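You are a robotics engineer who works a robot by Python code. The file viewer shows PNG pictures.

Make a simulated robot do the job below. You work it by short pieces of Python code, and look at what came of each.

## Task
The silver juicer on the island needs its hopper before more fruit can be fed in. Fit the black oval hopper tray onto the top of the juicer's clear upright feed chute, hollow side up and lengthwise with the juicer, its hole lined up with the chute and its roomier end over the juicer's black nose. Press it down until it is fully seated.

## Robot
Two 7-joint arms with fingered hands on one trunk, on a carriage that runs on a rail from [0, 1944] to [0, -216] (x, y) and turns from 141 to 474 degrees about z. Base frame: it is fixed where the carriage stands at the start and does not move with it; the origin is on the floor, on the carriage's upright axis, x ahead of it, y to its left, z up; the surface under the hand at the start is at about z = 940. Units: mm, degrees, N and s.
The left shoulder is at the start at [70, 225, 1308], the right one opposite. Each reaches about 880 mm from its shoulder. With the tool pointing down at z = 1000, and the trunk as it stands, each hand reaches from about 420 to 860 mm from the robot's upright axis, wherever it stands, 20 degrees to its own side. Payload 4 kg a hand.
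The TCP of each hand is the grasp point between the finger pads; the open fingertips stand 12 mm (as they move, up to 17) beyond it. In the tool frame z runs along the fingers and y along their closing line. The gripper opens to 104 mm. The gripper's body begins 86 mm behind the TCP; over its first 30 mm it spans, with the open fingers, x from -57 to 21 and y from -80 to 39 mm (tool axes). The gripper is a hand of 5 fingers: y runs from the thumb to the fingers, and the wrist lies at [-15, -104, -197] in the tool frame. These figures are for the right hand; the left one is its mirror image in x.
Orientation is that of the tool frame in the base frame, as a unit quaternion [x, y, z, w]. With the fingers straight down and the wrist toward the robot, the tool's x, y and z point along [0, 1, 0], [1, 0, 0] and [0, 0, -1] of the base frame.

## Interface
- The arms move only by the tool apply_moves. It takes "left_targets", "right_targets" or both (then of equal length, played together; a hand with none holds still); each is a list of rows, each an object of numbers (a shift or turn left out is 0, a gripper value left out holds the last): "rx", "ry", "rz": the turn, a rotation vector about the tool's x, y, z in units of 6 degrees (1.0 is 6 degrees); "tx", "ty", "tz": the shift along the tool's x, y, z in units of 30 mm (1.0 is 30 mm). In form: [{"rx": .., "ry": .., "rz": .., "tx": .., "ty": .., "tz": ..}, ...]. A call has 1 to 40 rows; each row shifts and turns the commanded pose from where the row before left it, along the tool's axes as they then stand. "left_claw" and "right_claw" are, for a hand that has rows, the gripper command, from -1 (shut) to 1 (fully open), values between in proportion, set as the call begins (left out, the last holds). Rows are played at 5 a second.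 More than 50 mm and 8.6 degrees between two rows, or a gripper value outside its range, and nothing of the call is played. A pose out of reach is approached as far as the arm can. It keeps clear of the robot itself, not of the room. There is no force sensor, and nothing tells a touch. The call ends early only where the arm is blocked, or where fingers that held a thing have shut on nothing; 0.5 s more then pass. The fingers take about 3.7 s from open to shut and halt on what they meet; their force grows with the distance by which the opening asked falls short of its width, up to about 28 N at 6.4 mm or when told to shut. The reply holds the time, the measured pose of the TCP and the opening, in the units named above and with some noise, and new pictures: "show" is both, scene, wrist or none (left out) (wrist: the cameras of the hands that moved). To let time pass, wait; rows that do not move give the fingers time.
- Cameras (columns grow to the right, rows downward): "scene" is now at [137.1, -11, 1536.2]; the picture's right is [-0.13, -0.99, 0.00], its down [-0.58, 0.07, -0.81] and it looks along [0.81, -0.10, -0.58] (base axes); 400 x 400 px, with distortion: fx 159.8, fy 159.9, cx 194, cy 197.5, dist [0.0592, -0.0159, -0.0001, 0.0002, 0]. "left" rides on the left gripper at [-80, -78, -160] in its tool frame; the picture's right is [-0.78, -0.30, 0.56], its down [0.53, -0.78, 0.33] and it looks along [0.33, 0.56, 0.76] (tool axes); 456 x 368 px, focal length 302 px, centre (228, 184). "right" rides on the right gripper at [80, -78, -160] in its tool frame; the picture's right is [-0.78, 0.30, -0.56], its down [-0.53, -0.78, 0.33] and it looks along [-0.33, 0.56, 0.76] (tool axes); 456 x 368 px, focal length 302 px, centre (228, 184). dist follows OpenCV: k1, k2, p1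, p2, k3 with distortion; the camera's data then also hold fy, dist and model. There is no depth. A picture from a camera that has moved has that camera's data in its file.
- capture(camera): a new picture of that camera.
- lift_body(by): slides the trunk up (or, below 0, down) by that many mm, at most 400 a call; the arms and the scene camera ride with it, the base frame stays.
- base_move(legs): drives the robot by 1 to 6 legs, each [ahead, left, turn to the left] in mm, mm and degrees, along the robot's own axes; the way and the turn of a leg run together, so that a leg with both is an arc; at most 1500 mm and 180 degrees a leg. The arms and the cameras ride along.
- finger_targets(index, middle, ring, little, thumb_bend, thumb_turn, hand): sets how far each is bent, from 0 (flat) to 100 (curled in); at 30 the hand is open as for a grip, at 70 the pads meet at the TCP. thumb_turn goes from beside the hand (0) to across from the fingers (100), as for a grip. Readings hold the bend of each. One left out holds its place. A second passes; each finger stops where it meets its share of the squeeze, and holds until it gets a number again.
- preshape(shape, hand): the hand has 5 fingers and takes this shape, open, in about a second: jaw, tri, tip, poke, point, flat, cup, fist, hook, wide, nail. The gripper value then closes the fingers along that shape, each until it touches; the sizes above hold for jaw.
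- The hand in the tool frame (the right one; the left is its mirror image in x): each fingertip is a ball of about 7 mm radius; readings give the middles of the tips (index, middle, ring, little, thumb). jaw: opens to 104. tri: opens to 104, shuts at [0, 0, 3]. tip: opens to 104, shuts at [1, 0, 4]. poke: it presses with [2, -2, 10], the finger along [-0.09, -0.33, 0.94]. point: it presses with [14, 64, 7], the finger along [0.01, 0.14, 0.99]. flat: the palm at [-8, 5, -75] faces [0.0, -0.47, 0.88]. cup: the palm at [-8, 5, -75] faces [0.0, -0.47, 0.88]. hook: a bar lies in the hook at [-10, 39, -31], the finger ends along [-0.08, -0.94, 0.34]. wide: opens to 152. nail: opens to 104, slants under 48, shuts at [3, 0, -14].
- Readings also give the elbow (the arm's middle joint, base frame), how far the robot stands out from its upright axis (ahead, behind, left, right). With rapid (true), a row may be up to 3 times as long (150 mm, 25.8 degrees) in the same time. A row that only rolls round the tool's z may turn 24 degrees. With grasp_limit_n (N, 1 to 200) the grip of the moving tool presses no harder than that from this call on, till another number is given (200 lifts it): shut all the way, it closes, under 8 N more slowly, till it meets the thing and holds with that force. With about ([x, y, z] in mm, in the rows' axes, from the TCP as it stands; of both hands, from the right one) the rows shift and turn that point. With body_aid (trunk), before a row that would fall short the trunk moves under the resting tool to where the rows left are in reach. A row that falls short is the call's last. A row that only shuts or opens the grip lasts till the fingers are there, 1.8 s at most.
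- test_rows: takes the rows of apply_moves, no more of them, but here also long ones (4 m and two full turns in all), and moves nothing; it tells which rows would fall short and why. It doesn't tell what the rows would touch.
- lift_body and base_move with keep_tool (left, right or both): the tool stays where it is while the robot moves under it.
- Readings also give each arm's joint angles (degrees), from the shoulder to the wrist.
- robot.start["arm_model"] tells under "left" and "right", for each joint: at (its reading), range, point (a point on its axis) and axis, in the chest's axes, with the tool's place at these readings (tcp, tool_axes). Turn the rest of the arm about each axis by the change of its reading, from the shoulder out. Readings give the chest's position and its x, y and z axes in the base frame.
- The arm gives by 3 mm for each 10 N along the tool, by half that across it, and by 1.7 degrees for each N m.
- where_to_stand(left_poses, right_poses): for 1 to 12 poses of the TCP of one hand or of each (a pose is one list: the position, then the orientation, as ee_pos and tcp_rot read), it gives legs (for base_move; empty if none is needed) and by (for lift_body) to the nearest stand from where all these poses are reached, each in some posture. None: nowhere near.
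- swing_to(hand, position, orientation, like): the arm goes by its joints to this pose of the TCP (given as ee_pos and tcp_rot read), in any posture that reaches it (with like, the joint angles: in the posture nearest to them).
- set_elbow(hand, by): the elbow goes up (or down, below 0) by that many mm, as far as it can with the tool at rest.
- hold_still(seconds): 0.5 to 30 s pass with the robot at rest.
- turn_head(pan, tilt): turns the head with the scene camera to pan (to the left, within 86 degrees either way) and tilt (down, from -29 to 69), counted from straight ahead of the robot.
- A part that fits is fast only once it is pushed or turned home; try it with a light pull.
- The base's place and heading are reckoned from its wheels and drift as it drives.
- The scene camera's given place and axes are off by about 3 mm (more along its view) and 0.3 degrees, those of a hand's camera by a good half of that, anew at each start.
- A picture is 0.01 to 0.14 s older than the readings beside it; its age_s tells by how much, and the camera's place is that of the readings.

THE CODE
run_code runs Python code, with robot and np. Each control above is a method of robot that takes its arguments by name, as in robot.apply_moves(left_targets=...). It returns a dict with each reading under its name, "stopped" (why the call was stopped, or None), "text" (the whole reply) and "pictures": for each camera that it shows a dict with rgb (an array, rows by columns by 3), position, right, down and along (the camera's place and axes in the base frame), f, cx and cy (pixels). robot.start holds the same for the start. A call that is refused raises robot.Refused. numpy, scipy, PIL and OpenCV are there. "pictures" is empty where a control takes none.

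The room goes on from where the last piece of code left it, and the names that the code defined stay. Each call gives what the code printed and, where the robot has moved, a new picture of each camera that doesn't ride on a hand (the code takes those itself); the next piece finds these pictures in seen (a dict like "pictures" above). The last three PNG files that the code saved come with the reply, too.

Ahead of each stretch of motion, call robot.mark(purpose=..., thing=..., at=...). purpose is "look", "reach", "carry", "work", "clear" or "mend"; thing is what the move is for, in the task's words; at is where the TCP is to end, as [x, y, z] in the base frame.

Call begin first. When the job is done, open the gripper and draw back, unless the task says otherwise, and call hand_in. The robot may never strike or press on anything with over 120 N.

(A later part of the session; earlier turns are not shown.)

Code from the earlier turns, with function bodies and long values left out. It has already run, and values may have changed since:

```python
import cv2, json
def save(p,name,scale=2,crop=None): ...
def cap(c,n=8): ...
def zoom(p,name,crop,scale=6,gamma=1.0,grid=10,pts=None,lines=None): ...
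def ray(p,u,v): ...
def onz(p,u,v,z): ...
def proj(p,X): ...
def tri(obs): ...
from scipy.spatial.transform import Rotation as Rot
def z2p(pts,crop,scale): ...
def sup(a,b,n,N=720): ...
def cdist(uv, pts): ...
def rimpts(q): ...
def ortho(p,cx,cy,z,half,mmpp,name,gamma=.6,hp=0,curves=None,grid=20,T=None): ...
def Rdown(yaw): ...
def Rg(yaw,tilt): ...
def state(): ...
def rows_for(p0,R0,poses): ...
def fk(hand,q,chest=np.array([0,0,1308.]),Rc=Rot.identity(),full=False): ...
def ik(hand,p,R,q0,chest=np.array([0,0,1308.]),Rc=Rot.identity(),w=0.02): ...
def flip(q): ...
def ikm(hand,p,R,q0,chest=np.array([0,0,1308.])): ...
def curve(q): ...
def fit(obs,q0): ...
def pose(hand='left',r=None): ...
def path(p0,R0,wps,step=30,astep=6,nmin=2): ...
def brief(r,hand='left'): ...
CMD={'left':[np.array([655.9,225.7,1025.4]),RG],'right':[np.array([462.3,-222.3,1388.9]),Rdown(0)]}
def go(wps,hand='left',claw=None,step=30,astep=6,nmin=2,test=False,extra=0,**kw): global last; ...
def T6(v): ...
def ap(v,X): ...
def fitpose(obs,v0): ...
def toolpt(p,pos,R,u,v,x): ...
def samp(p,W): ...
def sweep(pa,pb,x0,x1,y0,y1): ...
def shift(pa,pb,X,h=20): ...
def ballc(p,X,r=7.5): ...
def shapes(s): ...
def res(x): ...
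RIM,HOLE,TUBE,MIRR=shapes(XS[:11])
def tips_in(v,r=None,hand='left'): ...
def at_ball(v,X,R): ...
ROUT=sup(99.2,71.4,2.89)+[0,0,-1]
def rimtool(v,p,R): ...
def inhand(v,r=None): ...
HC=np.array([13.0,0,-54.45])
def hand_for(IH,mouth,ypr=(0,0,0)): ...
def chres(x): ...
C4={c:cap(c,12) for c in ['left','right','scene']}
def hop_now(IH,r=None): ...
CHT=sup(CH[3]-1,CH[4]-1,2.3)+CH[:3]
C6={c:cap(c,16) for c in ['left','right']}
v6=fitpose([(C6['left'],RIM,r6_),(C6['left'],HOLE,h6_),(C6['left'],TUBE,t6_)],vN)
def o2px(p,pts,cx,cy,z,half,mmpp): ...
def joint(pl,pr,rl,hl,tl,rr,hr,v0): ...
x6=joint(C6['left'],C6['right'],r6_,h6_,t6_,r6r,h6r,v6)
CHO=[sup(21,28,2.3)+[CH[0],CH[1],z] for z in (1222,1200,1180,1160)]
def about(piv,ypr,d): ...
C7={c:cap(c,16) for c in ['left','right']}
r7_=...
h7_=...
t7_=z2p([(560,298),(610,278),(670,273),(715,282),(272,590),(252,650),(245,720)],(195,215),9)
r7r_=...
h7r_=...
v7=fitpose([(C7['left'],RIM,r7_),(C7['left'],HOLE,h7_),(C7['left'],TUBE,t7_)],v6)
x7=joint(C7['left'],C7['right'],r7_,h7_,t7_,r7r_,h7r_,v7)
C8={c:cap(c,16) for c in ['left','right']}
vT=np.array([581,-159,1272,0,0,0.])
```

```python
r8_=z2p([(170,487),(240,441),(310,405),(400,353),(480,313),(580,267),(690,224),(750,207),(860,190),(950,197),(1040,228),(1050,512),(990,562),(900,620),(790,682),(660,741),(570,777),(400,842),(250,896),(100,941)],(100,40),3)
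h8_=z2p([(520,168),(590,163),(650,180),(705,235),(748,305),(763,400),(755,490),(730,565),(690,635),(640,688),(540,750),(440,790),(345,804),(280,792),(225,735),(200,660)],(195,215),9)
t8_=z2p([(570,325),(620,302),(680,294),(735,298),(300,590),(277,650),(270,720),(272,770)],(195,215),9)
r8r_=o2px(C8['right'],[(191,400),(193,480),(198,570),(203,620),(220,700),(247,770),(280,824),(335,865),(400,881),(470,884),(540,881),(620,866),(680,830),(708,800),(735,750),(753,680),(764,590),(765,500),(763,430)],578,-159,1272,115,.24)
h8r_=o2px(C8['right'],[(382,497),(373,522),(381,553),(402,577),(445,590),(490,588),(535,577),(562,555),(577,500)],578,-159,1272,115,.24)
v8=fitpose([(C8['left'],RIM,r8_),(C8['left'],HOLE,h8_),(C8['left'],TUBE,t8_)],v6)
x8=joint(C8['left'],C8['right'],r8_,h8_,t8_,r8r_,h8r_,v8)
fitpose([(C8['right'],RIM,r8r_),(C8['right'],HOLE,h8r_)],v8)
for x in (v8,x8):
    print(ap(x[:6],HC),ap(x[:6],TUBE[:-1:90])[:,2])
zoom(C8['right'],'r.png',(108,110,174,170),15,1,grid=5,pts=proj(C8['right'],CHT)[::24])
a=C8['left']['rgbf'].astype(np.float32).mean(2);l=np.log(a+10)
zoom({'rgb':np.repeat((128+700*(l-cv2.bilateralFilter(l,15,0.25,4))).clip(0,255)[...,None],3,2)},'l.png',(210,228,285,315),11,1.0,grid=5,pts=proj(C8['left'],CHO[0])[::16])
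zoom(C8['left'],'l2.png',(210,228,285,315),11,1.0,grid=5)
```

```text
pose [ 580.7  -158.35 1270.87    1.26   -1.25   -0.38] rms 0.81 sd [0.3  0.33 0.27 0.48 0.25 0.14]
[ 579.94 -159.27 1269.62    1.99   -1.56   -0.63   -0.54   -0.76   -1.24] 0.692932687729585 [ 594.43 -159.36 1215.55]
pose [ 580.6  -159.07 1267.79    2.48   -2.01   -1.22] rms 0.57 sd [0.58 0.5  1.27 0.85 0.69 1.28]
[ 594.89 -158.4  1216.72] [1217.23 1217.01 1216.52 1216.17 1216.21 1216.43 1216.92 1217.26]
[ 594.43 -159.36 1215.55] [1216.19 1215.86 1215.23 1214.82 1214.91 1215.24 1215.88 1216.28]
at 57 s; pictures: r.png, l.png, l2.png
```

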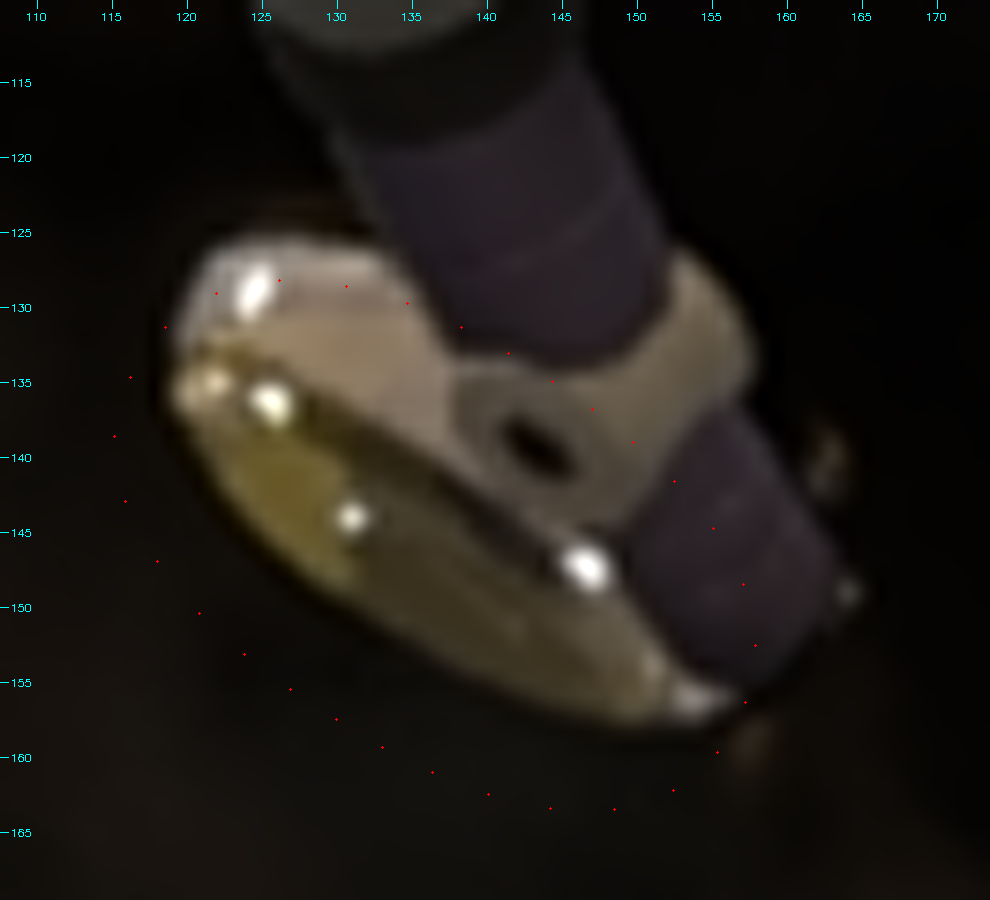

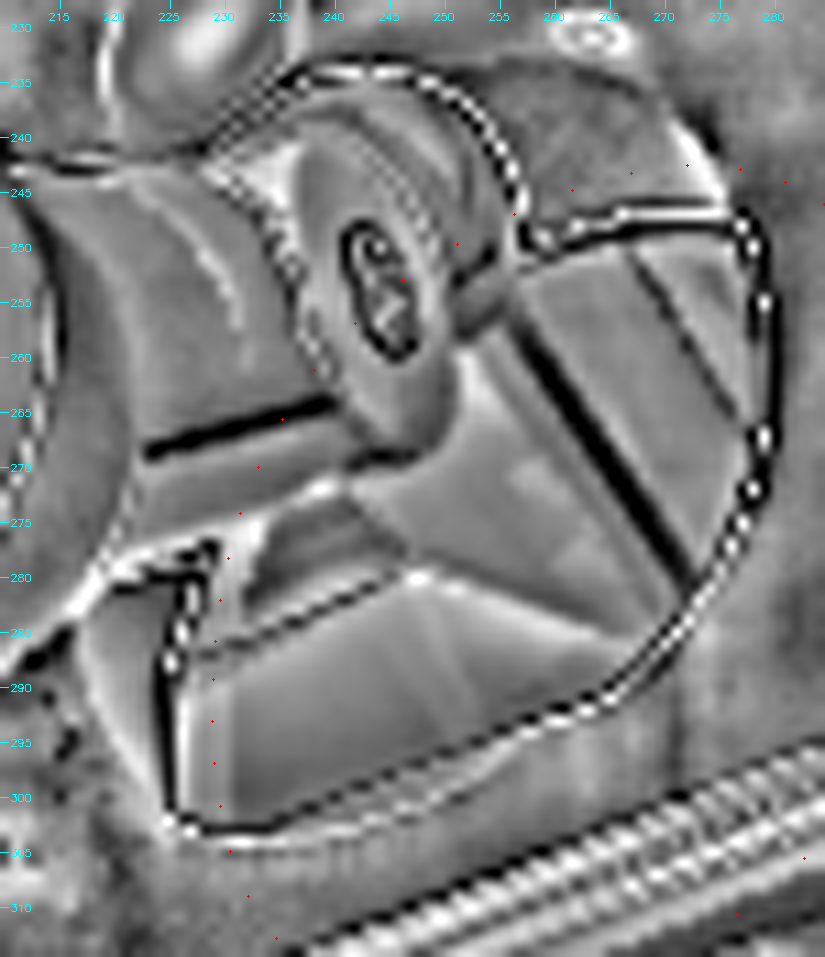

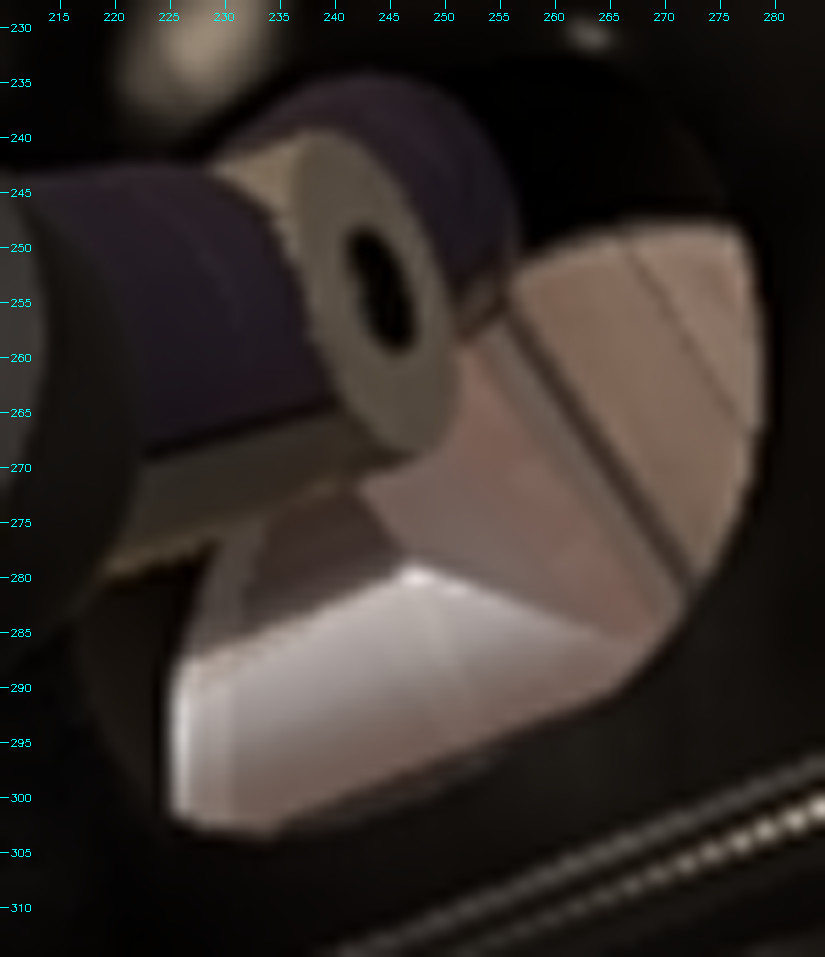

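```python
go([about([594.6,-159,1218],[-1.7,1.4,0.4],[0.2,-0.3,-6])],nmin=5)
C9={c:cap(c,16) for c in ['left','right']}
vT=np.array([581.5,-159,1264,0,0,0.])
zoom(C9['left'],'l0.png',(100,40,456,368),3,0.55,grid=20,pts=proj(C8['left'],ap(v8,np.r_[RIM,HOLE]))[::6])
zoom(C9['left'],'l.png',(195,215,295,325),9,0.6,grid=10)
ortho(C9['right'],578,-159,1264,115,.24,'r2.png',gamma=.5,grid=20,curves=[ap(vT,ROUT)])
```

```text
stopped None | t 58.5 | pos [600.5, -180.8, 1235.3] rot [0.952, -0.007, -0.095, 0.292] open 54.7 bend [26.0, 33.0, 32.0, 30.0, 75.0, 99.0] 
 tips [[-6.3, 64.7, 2.1], [11.5, 55.8, 2.6], [28.4, 56.9, -0.2], [42.2, 57.8, -19.7], [-4.2, -6.1, 3.4]] 
 q [90.8, 39.7, -70.2, 78.0, -47.5, 53.0, 145.0] chest [0.1, -0.7, 1216.2]
 err [0.09 0.85 2.25] [-0.37 -0.27  0.27]
at 59 s; pictures: scene, l0.png, l.png, r2.png
```

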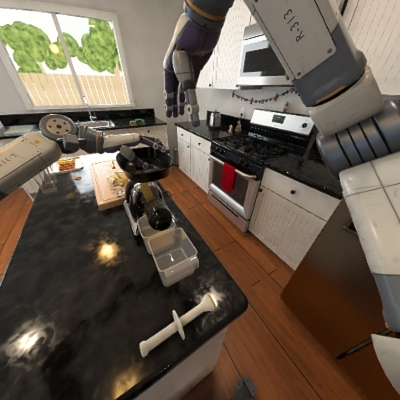

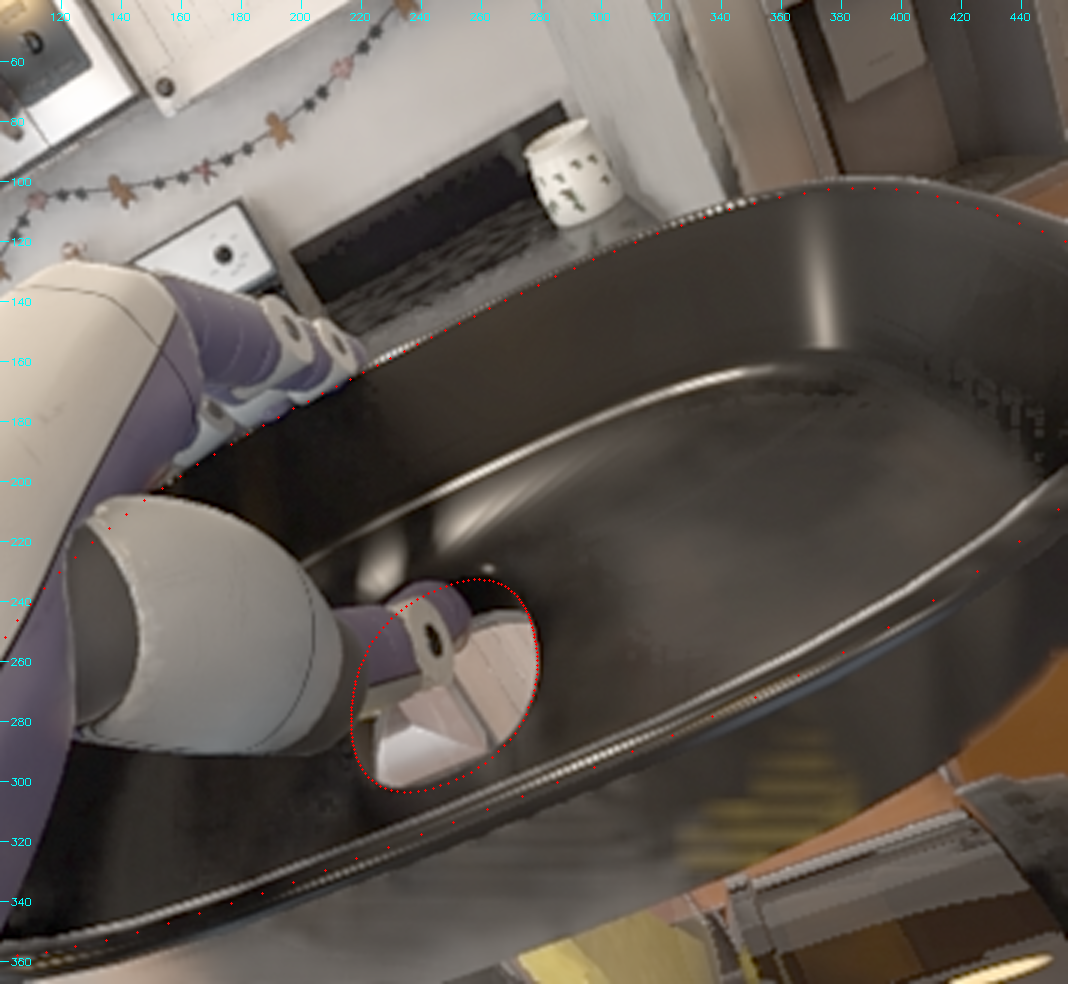

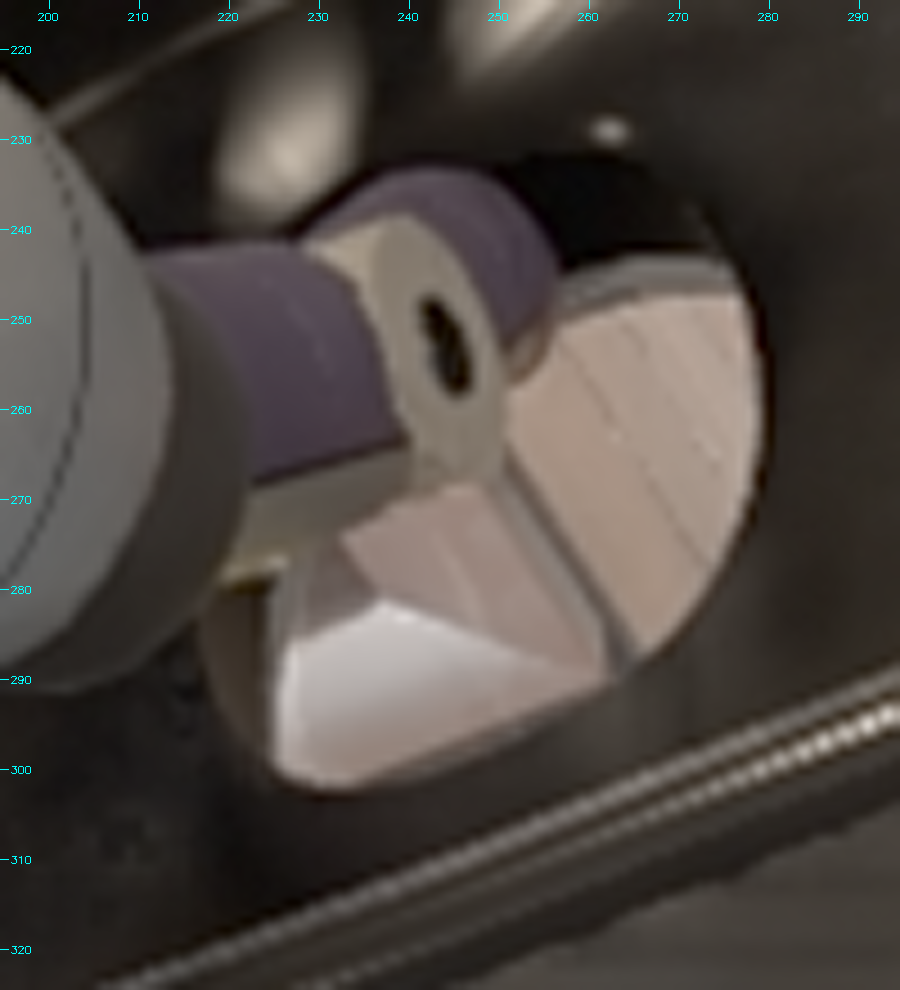

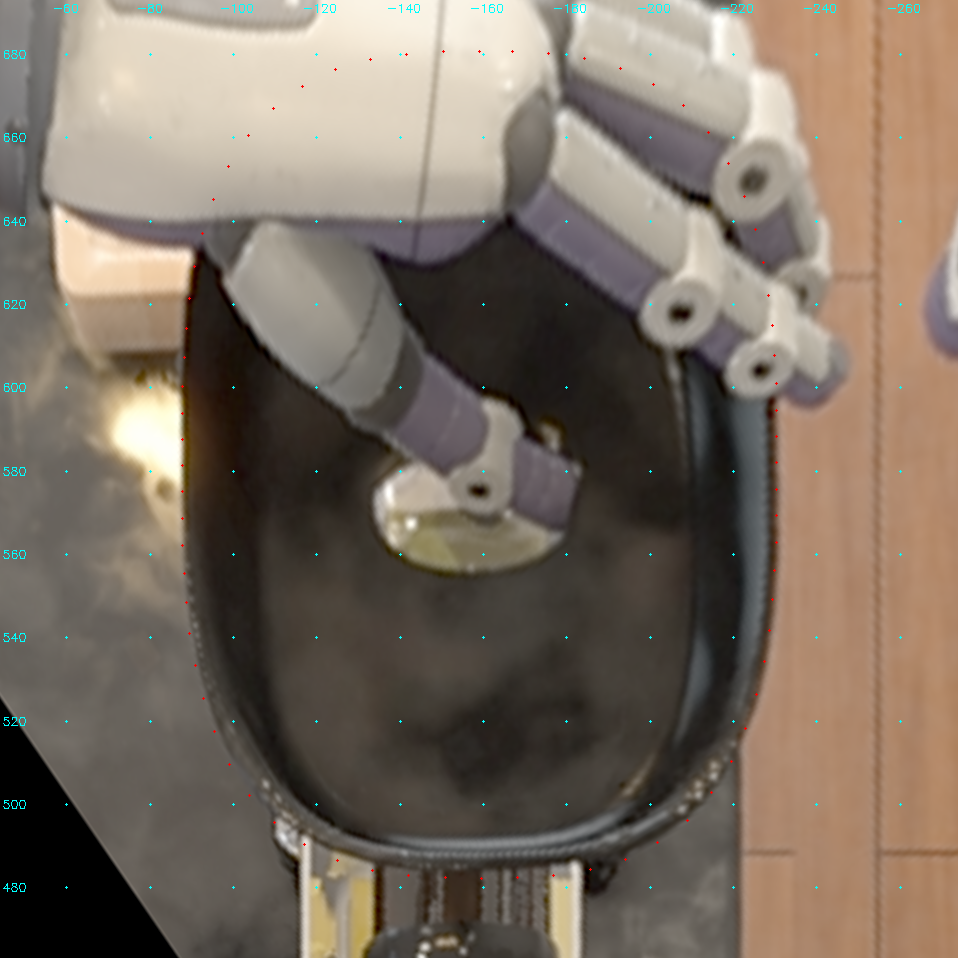

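```python
robot.mark(purpose="clear",thing="black oval hopper tray",at=[620,110,1275])
last=robot.finger_targets(hand='left',index=20,middle=22,ring=22,little=24,thumb_bend=62);brief(last)
print(tips_in(np.array([582,-159,1267,0,0,0.])))
D0={c:cap(c,8) for c in ['left','right']}
zoom(D0['left'],'l.png',(100,40,456,368),3,0.55,grid=20)
ortho(D0['right'],578,-159,1264,115,.24,'r2.png',gamma=.5,grid=20,curves=[ap(vT,ROUT)])
```

```text
stopped None | t 59.8 | pos [599.6, -180.5, 1231.6] rot [0.952, -0.008, -0.095, 0.289] open 83.8 bend [20.0, 22.0, 22.0, 25.0, 52.0, 99.0] 
 tips [[-7.3, 72.4, -4.5], [11.0, 72.8, 1.4], [28.9, 70.3, -4.1], [44.1, 60.7, -22.0], [-2.3, -26.2, 3.9]] 
 q [90.8, 39.7, -70.4, 78.2, -47.6, 53.1, 145.2] chest [-0.2, -0.0, 1216.2]
[[ 14.14 -78.8    9.55]
 [ 31.03 -83.66   1.73]
 [ 49.53 -79.81   1.67]
 [ 67.39 -63.05   8.27]
 [ 13.58  -1.67 -52.64]]
at 60 s; pictures: scene, l.png, r2.png
```

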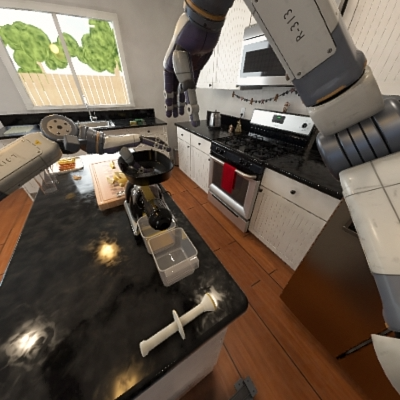

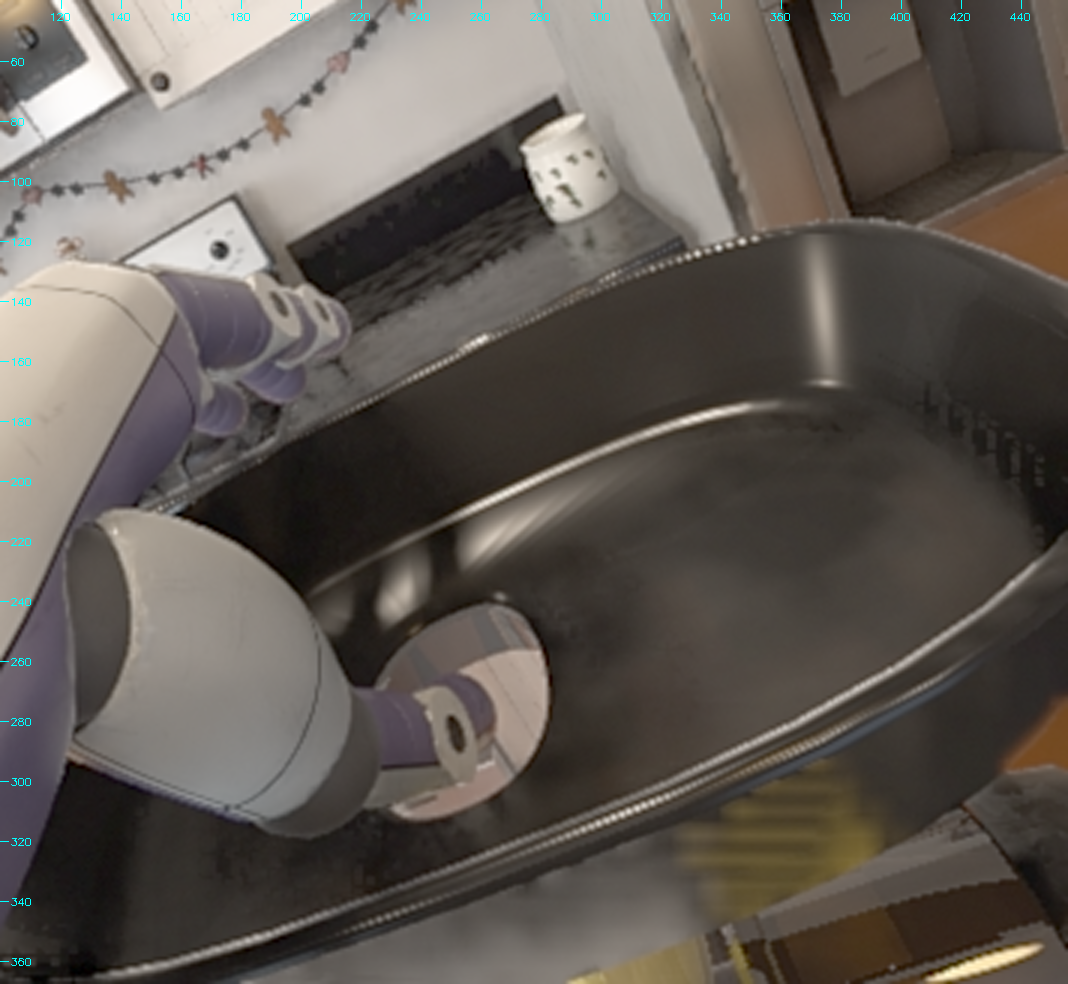

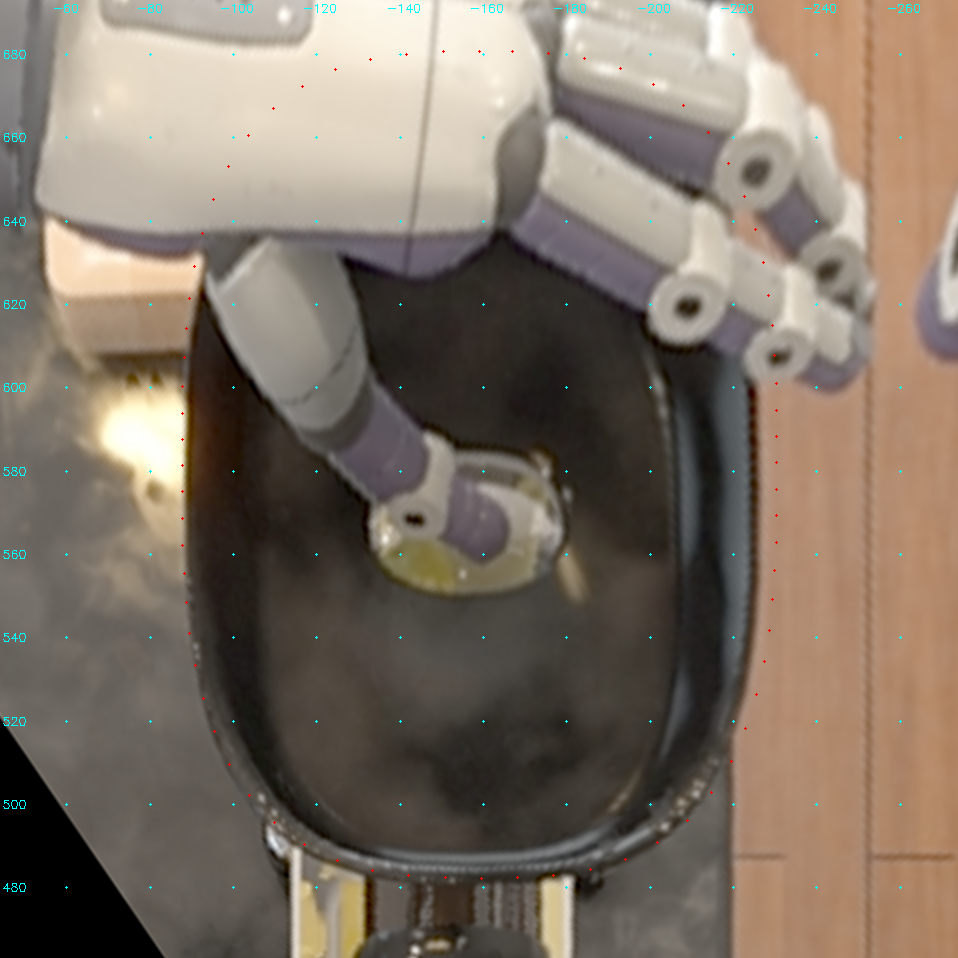

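```python
rD=z2p([(200,495),(260,461),(330,421),(400,383),(480,341),(580,296),(680,257),(750,240),(840,226),(930,235),(1020,275),(1050,575),(990,630),(900,688),(790,745),(660,800),(570,838),(400,897),(250,942),(100,976)],(100,40),3)
hD=z2p([(385,670),(410,640),(450,614),(490,604),(520,613),(542,645),(550,690),(543,738),(515,778),(470,808),(420,821),(392,818)],(100,40),3)
rDr=o2px(D0['right'],[(190,400),(189,480),(191,570),(197,650),(212,720),(237,770),(262,797),(300,830),(360,858),(420,867),(480,869),(560,865),(630,848),(690,805),(722,740),(742,660),(751,560),(752,470),(750,400)],578,-159,1264,115,.24)
hDr=o2px(D0['right'],[(372,505),(371,540),(388,570),(420,589),(470,595),(515,585),(550,562),(565,525),(555,482),(525,460),(480,451)],578,-159,1264,115,.24)
vS=fitpose([(D0['left'],RIM,rD),(D0['left'],HOLE,hD)],[581,-159,1258,0,0,0])
vSr=fitpose([(D0['right'],RIM,rDr),(D0['right'],HOLE,hDr)],[581,-159,1258,0,0,0])
vSj=fitpose([(D0['left'],RIM,rD),(D0['left'],HOLE,hD),(D0['right'],RIM,rDr),(D0['right'],HOLE,hDr)],[581,-159,1258,0,0,0])
p0,R0=CMD['left']
go([(p0+[0,0,30],R0),(p0+[0,30,72],R0),(np.array([605,-50,1305.]),Rg(-88,33)),(np.array([620,110,1275.]),Rg(-86,28))],step=20)
D1={c:cap(c,16) for c in ['left','right','scene']}
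zoom(D1['left'],'l.png',(150,20,350,200),5,0.55,grid=10)
zoom(D1['right'],'r.png',(40,40,240,260),4.5,0.5,grid=20,pts=proj(D1['right'],ap(vSj,np.r_[RIM,HOLE]))[::12])
```

```text
pose [ 583.47 -158.43 1258.75   -2.      0.64   -0.01] rms 0.74 sd [0.35 0.44 0.38 0.55 0.32 0.19]
pose [ 583.17 -157.94 1257.67   -0.31    1.11    0.75] rms 0.68 sd [0.65 0.47 1.37 0.86 0.58 1.16]
pose [ 583.04 -158.14 1258.94   -1.31    0.35    0.11] rms 0.88 sd [0.21 0.22 0.22 0.36 0.21 0.13]
stopped None | t 64.8 | pos [618.8, 110.6, 1273.5] rot [0.969, 0.035, 0.007, 0.243] open 83.7 bend [20.0, 22.0, 22.0, 25.0, 59.0, 99.0] 
 tips [[-7.8, 73.0, -4.6], [10.3, 72.9, 2.3], [28.9, 70.3, -4.1], [44.1, 60.7, -22.0], [-1.2, -25.0, 4.4]] 
 q [95.1, 72.3, -63.9, 83.8, -44.0, 75.1, 135.5] chest [1.5, -0.3, 1215.8]
 err [-1.2  0.6 -1.5] [-0.16  0.19  0.09]
at 65 s; pictures: scene, l.png, r.png
```

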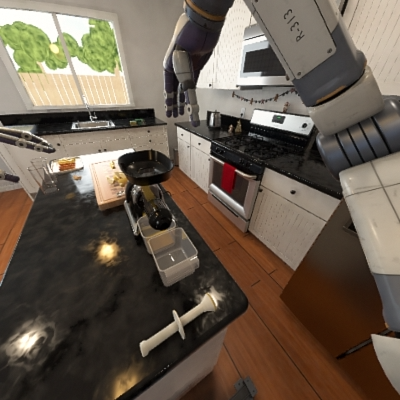

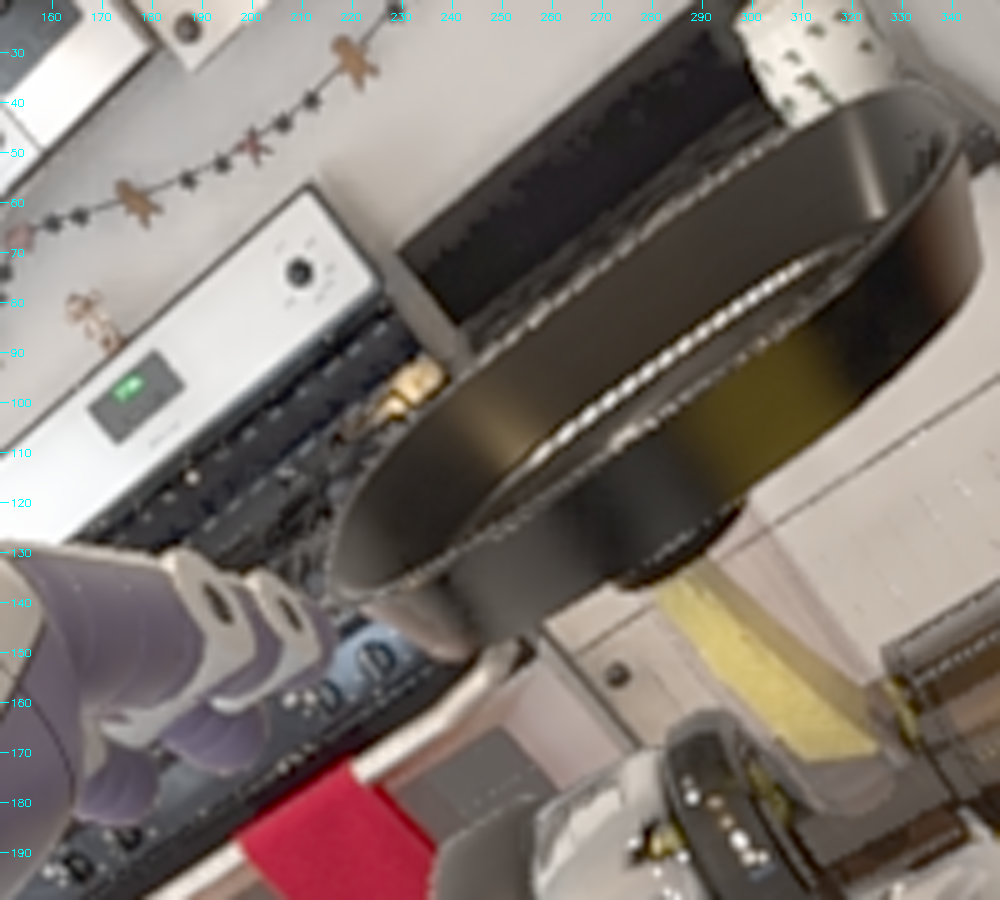

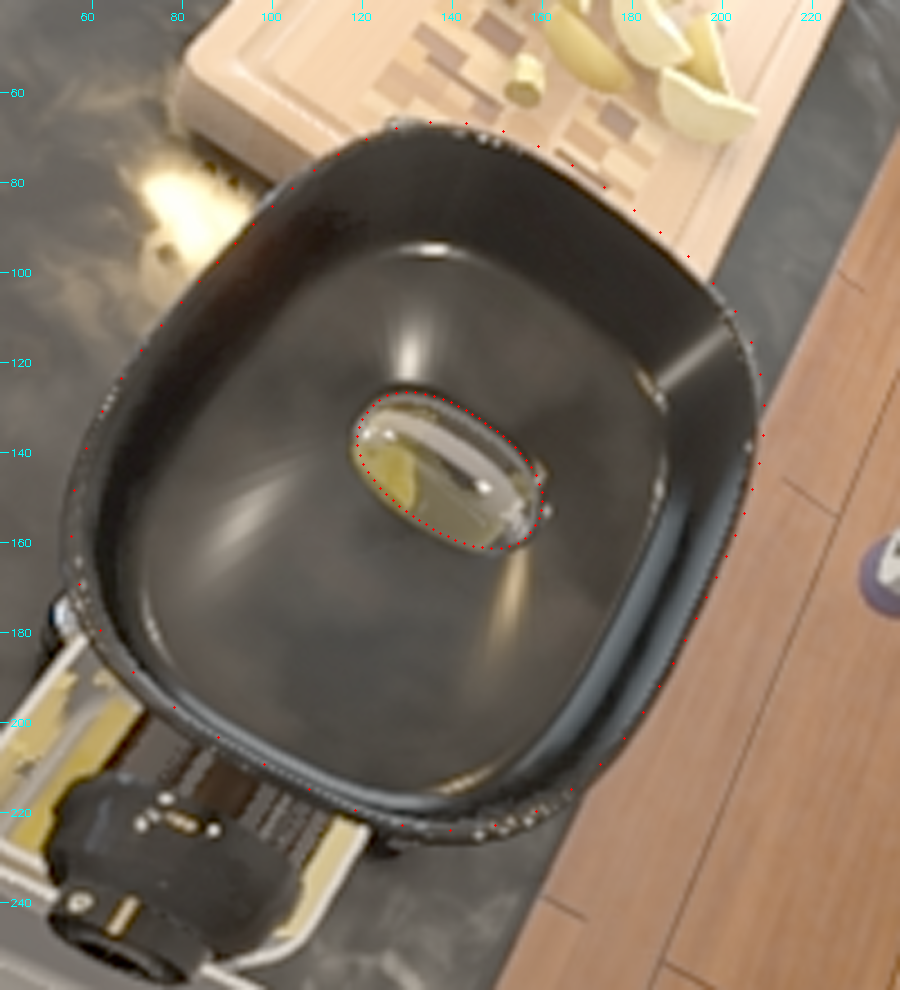

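```python
CMD['right']=list(pose('right'))
robot.mark(purpose="reach",thing="black oval hopper tray",at=[595,-155,1243])
go([(np.array([585,-160,1305.]),Rdown(0)),(np.array([595,-155,1244.]),Rdown(0))],hand='right',claw=56/52-1,step=22)
D2={c:cap(c,16) for c in ['left','right']}
print(tips_in(vSj,hand='right'))
zoom(D2['left'],'l.png',(170,0,370,180),5,0.55,grid=10)
zoom(D2['right'],'r.png',(0,80,330,368),3,0.5,grid=20,pts=proj(D2['right'],ap(vSj,np.r_[RIM,HOLE]))[::12])
```

```text
stopped None | t 68.0 | pos [593.8, -154.5, 1242.2] rot [0.707, 0.707, -0.001, -0.002] open 54.8 bend [49.0, 49.0, 48.0, 49.0, 50.0, 100.0] 
 tips [[6.0, 35.6, 4.6], [-10.9, 35.1, 4.0], [-26.1, 34.8, -0.1], [-41.8, 36.8, -12.4], [-0.1, -35.7, 3.1]] 
 q [107.9, 6.4, -76.8, 70.9, -103.1, 83.2, -136.5] chest [0.7, -0.3, 1219.4]
 err [-1.2  0.5 -1.8] [0.08 0.24 0.  ]
[[ 46.23  10.66 -21.22]
 [ 46.12  -6.25 -20.61]
 [ 46.16 -21.45 -16.5 ]
 [ 48.49 -37.09  -4.19]
 [-24.91   2.94 -19.85]]
at 68 s; pictures: scene, l.png, r.png
```

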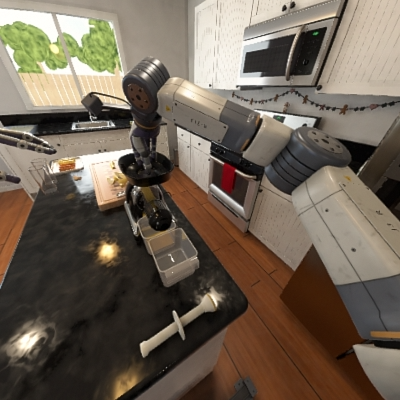

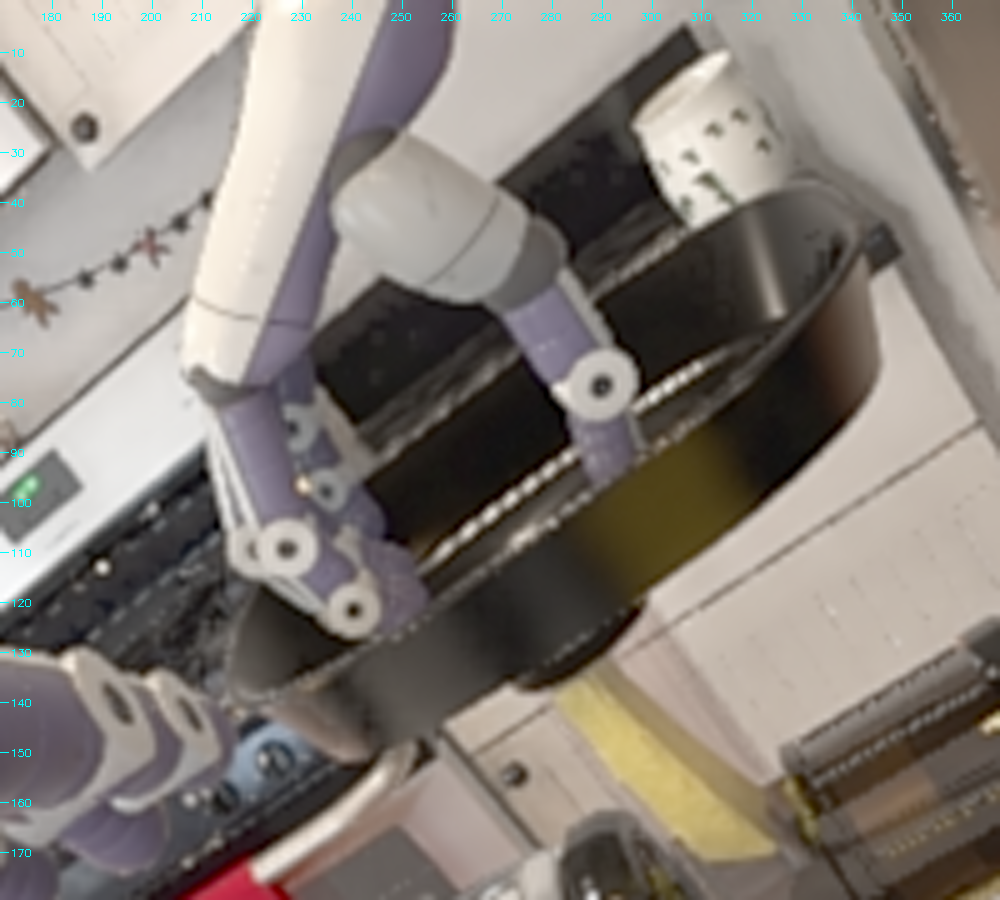

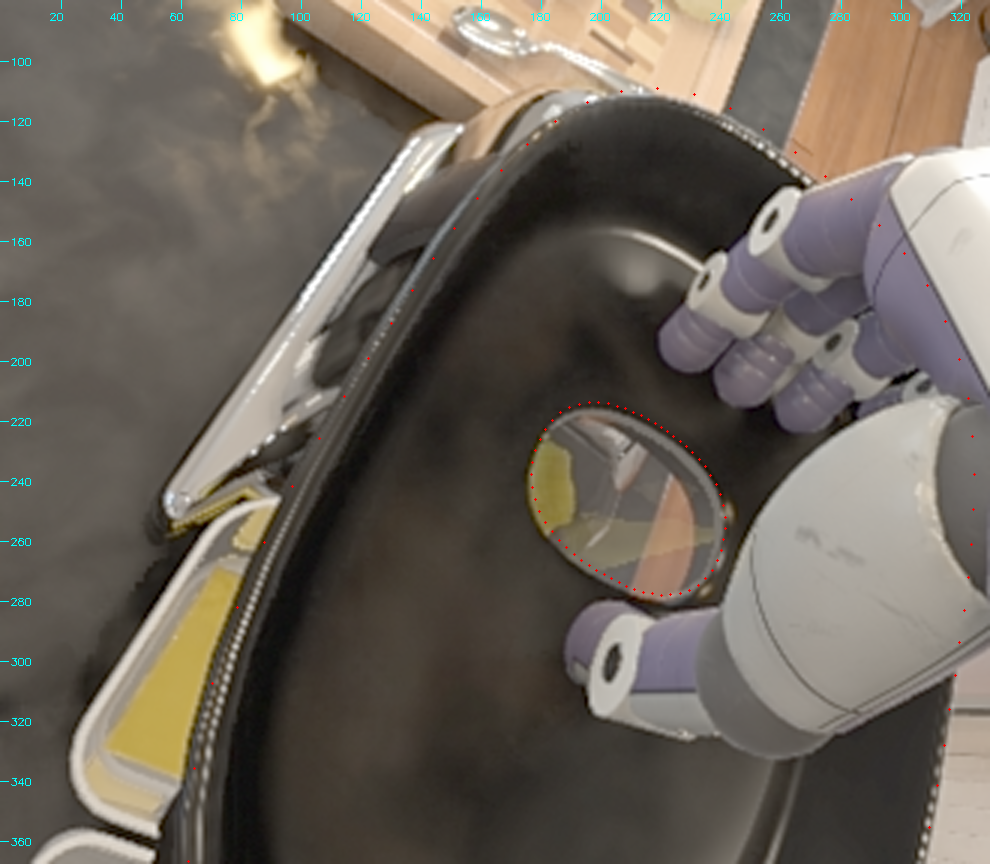

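```python
robot.mark(purpose="work",thing="black oval hopper tray",at=[595,-155,1232])
go([(np.array([595,-155,1230.]),Rdown(0))],hand='right',step=3.5,extra=2)
D3={c:cap(c,16) for c in ['left','right']}
print(tips_in(vSj,hand='right'))
def pshift(pa,pb,u,v,h):
    a=cv2.getRectSubPix(pa['rgbf'].astype(np.float32).mean(2),(2*h,2*h),(float(u),float(v)))
    b=cv2.getRectSubPix(pb['rgbf'].astype(np.float32).mean(2),(2*h,2*h),(float(u),float(v)))
    cc,W=cv2.findTransformECC(a,b,np.eye(2,3,dtype=np.float32),cv2.MOTION_TRANSLATION);return W[:,2]
def moved(pa,pb):
    for nm,u,v,h in [('near corner',342,76,12),('far corner',240,150,9),('collar',296,124,7),('juicer',305,178,16),('nose',380,130,20)]:
        print(nm,pshift(pa,pb,u,v,h))
moved(D2['left'],D3['left'])
print('1 mm down =',proj(D2['left'],[595,-130,1203])-proj(D2['left'],[595,-130,1204]))
zoom(D3['left'],'l.png',(170,0,370,180),5,0.55,grid=10)
zoom(D3['right'],'r.png',(160,185,270,305),8,0.5,grid=10)
zoom(D2['right'],'r0.png',(160,185,270,305),8,0.5,grid=10)
```

```text
stopped None | t 69.8 | pos [595.5, -155.1, 1238.7] rot [0.707, 0.707, 0.003, 0.0] open 56.2 bend [49.0, 49.0, 48.0, 49.0, 48.0, 100.0] 
 tips [[6.0, 35.6, 4.6], [-10.9, 35.1, 4.0], [-26.1, 34.8, -0.1], [-41.8, 36.8, -12.4], [-0.1, -35.7, 3.1]] 
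 q [107.4, 6.6, -77.0, 71.4, -103.7, 82.5, -136.1] chest [-0.9, -1.0, 1219.7]
 err [ 0.5 -0.1  8.7] [ 0.24 -0.24  0.  ]
[[ 48.01  10.11 -24.39]
 [ 47.89  -6.8  -23.83]
 [ 47.89 -22.02 -19.77]
 [ 50.12 -37.7   -7.49]
 [-23.15   2.38 -23.64]]
near corner [-0.54  1.66]
far corner [-0.42  0.72]
collar [-0.14  1.3 ]
juicer [-0.62  0.72]
nose [-0.76  0.75]
1 mm down = [[0.41 0.54]]
at 70 s; pictures: scene, l.png, r.png, r0.png
```

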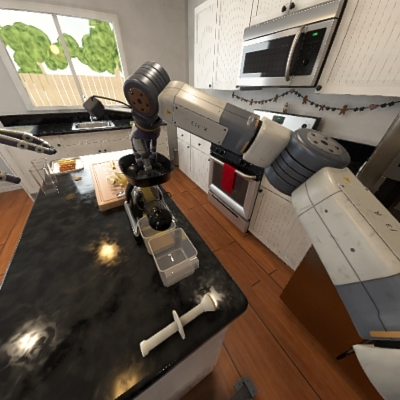

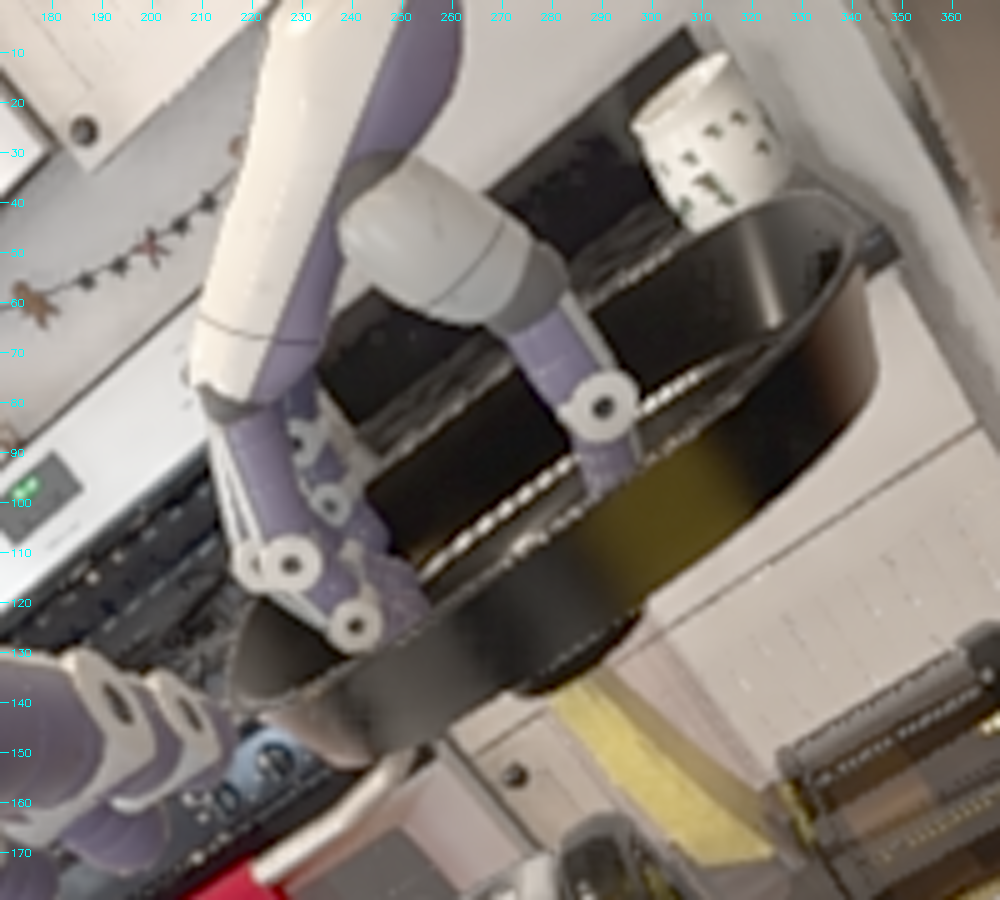

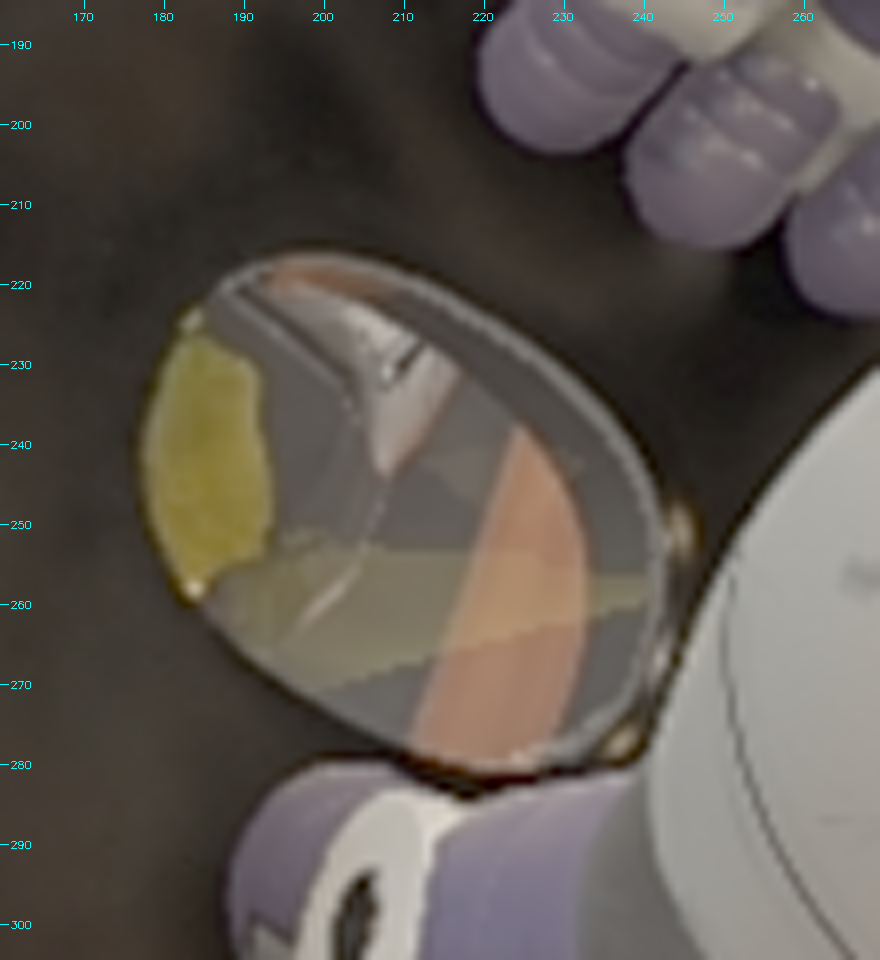

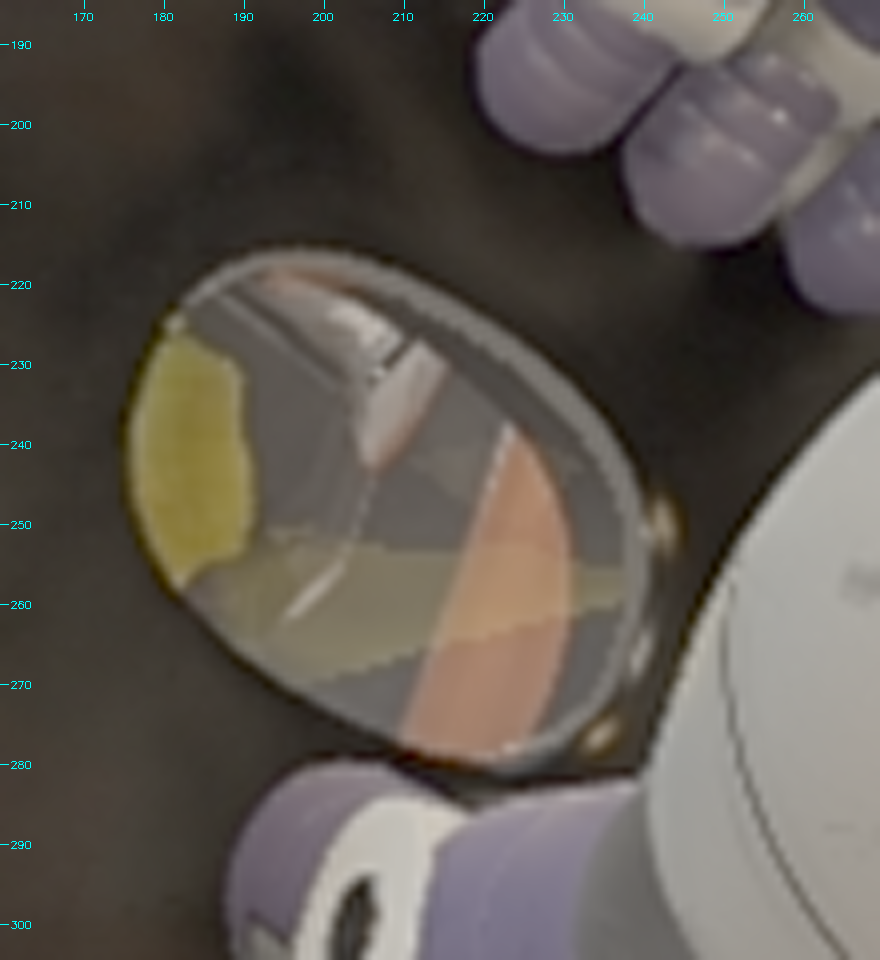

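```python
go([(np.array([595,-155,1225.5]),Rdown(0))],hand='right',step=3,extra=2)
D4={c:cap(c,16) for c in ['left','right']}
moved(D3['left'],D4['left'])
zoom(D4['right'],'r.png',(160,185,270,305),8,0.5,grid=10)
zoom(D4['left'],'l.png',(170,0,370,180),5,0.55,grid=10)
```

```text
stopped None | t 70.8 | pos [595.0, -155.3, 1238.6] rot [0.708, 0.706, 0.004, 0.001] open 55.8 bend [49.0, 48.0, 48.0, 49.0, 49.0, 100.0] 
 tips [[6.0, 35.6, 4.6], [-10.9, 35.1, 4.0], [-26.1, 34.8, -0.1], [-41.8, 36.8, -12.4], [0.3, -35.8, 2.9]] 
 q [107.4, 6.8, -77.1, 71.7, -103.9, 82.4, -135.9] chest [-1.4, 0.6, 1218.3]
 err [ 0.  -0.3 13.1] [ 0.24 -0.41 -0.16]
near corner [-0.4   0.45]
far corner [-0.04  0.15]
collar [-0.26  0.31]
juicer [-0.1   0.27]
nose [-0.17  0.28]
at 71 s; pictures: scene, r.png, l.png
```

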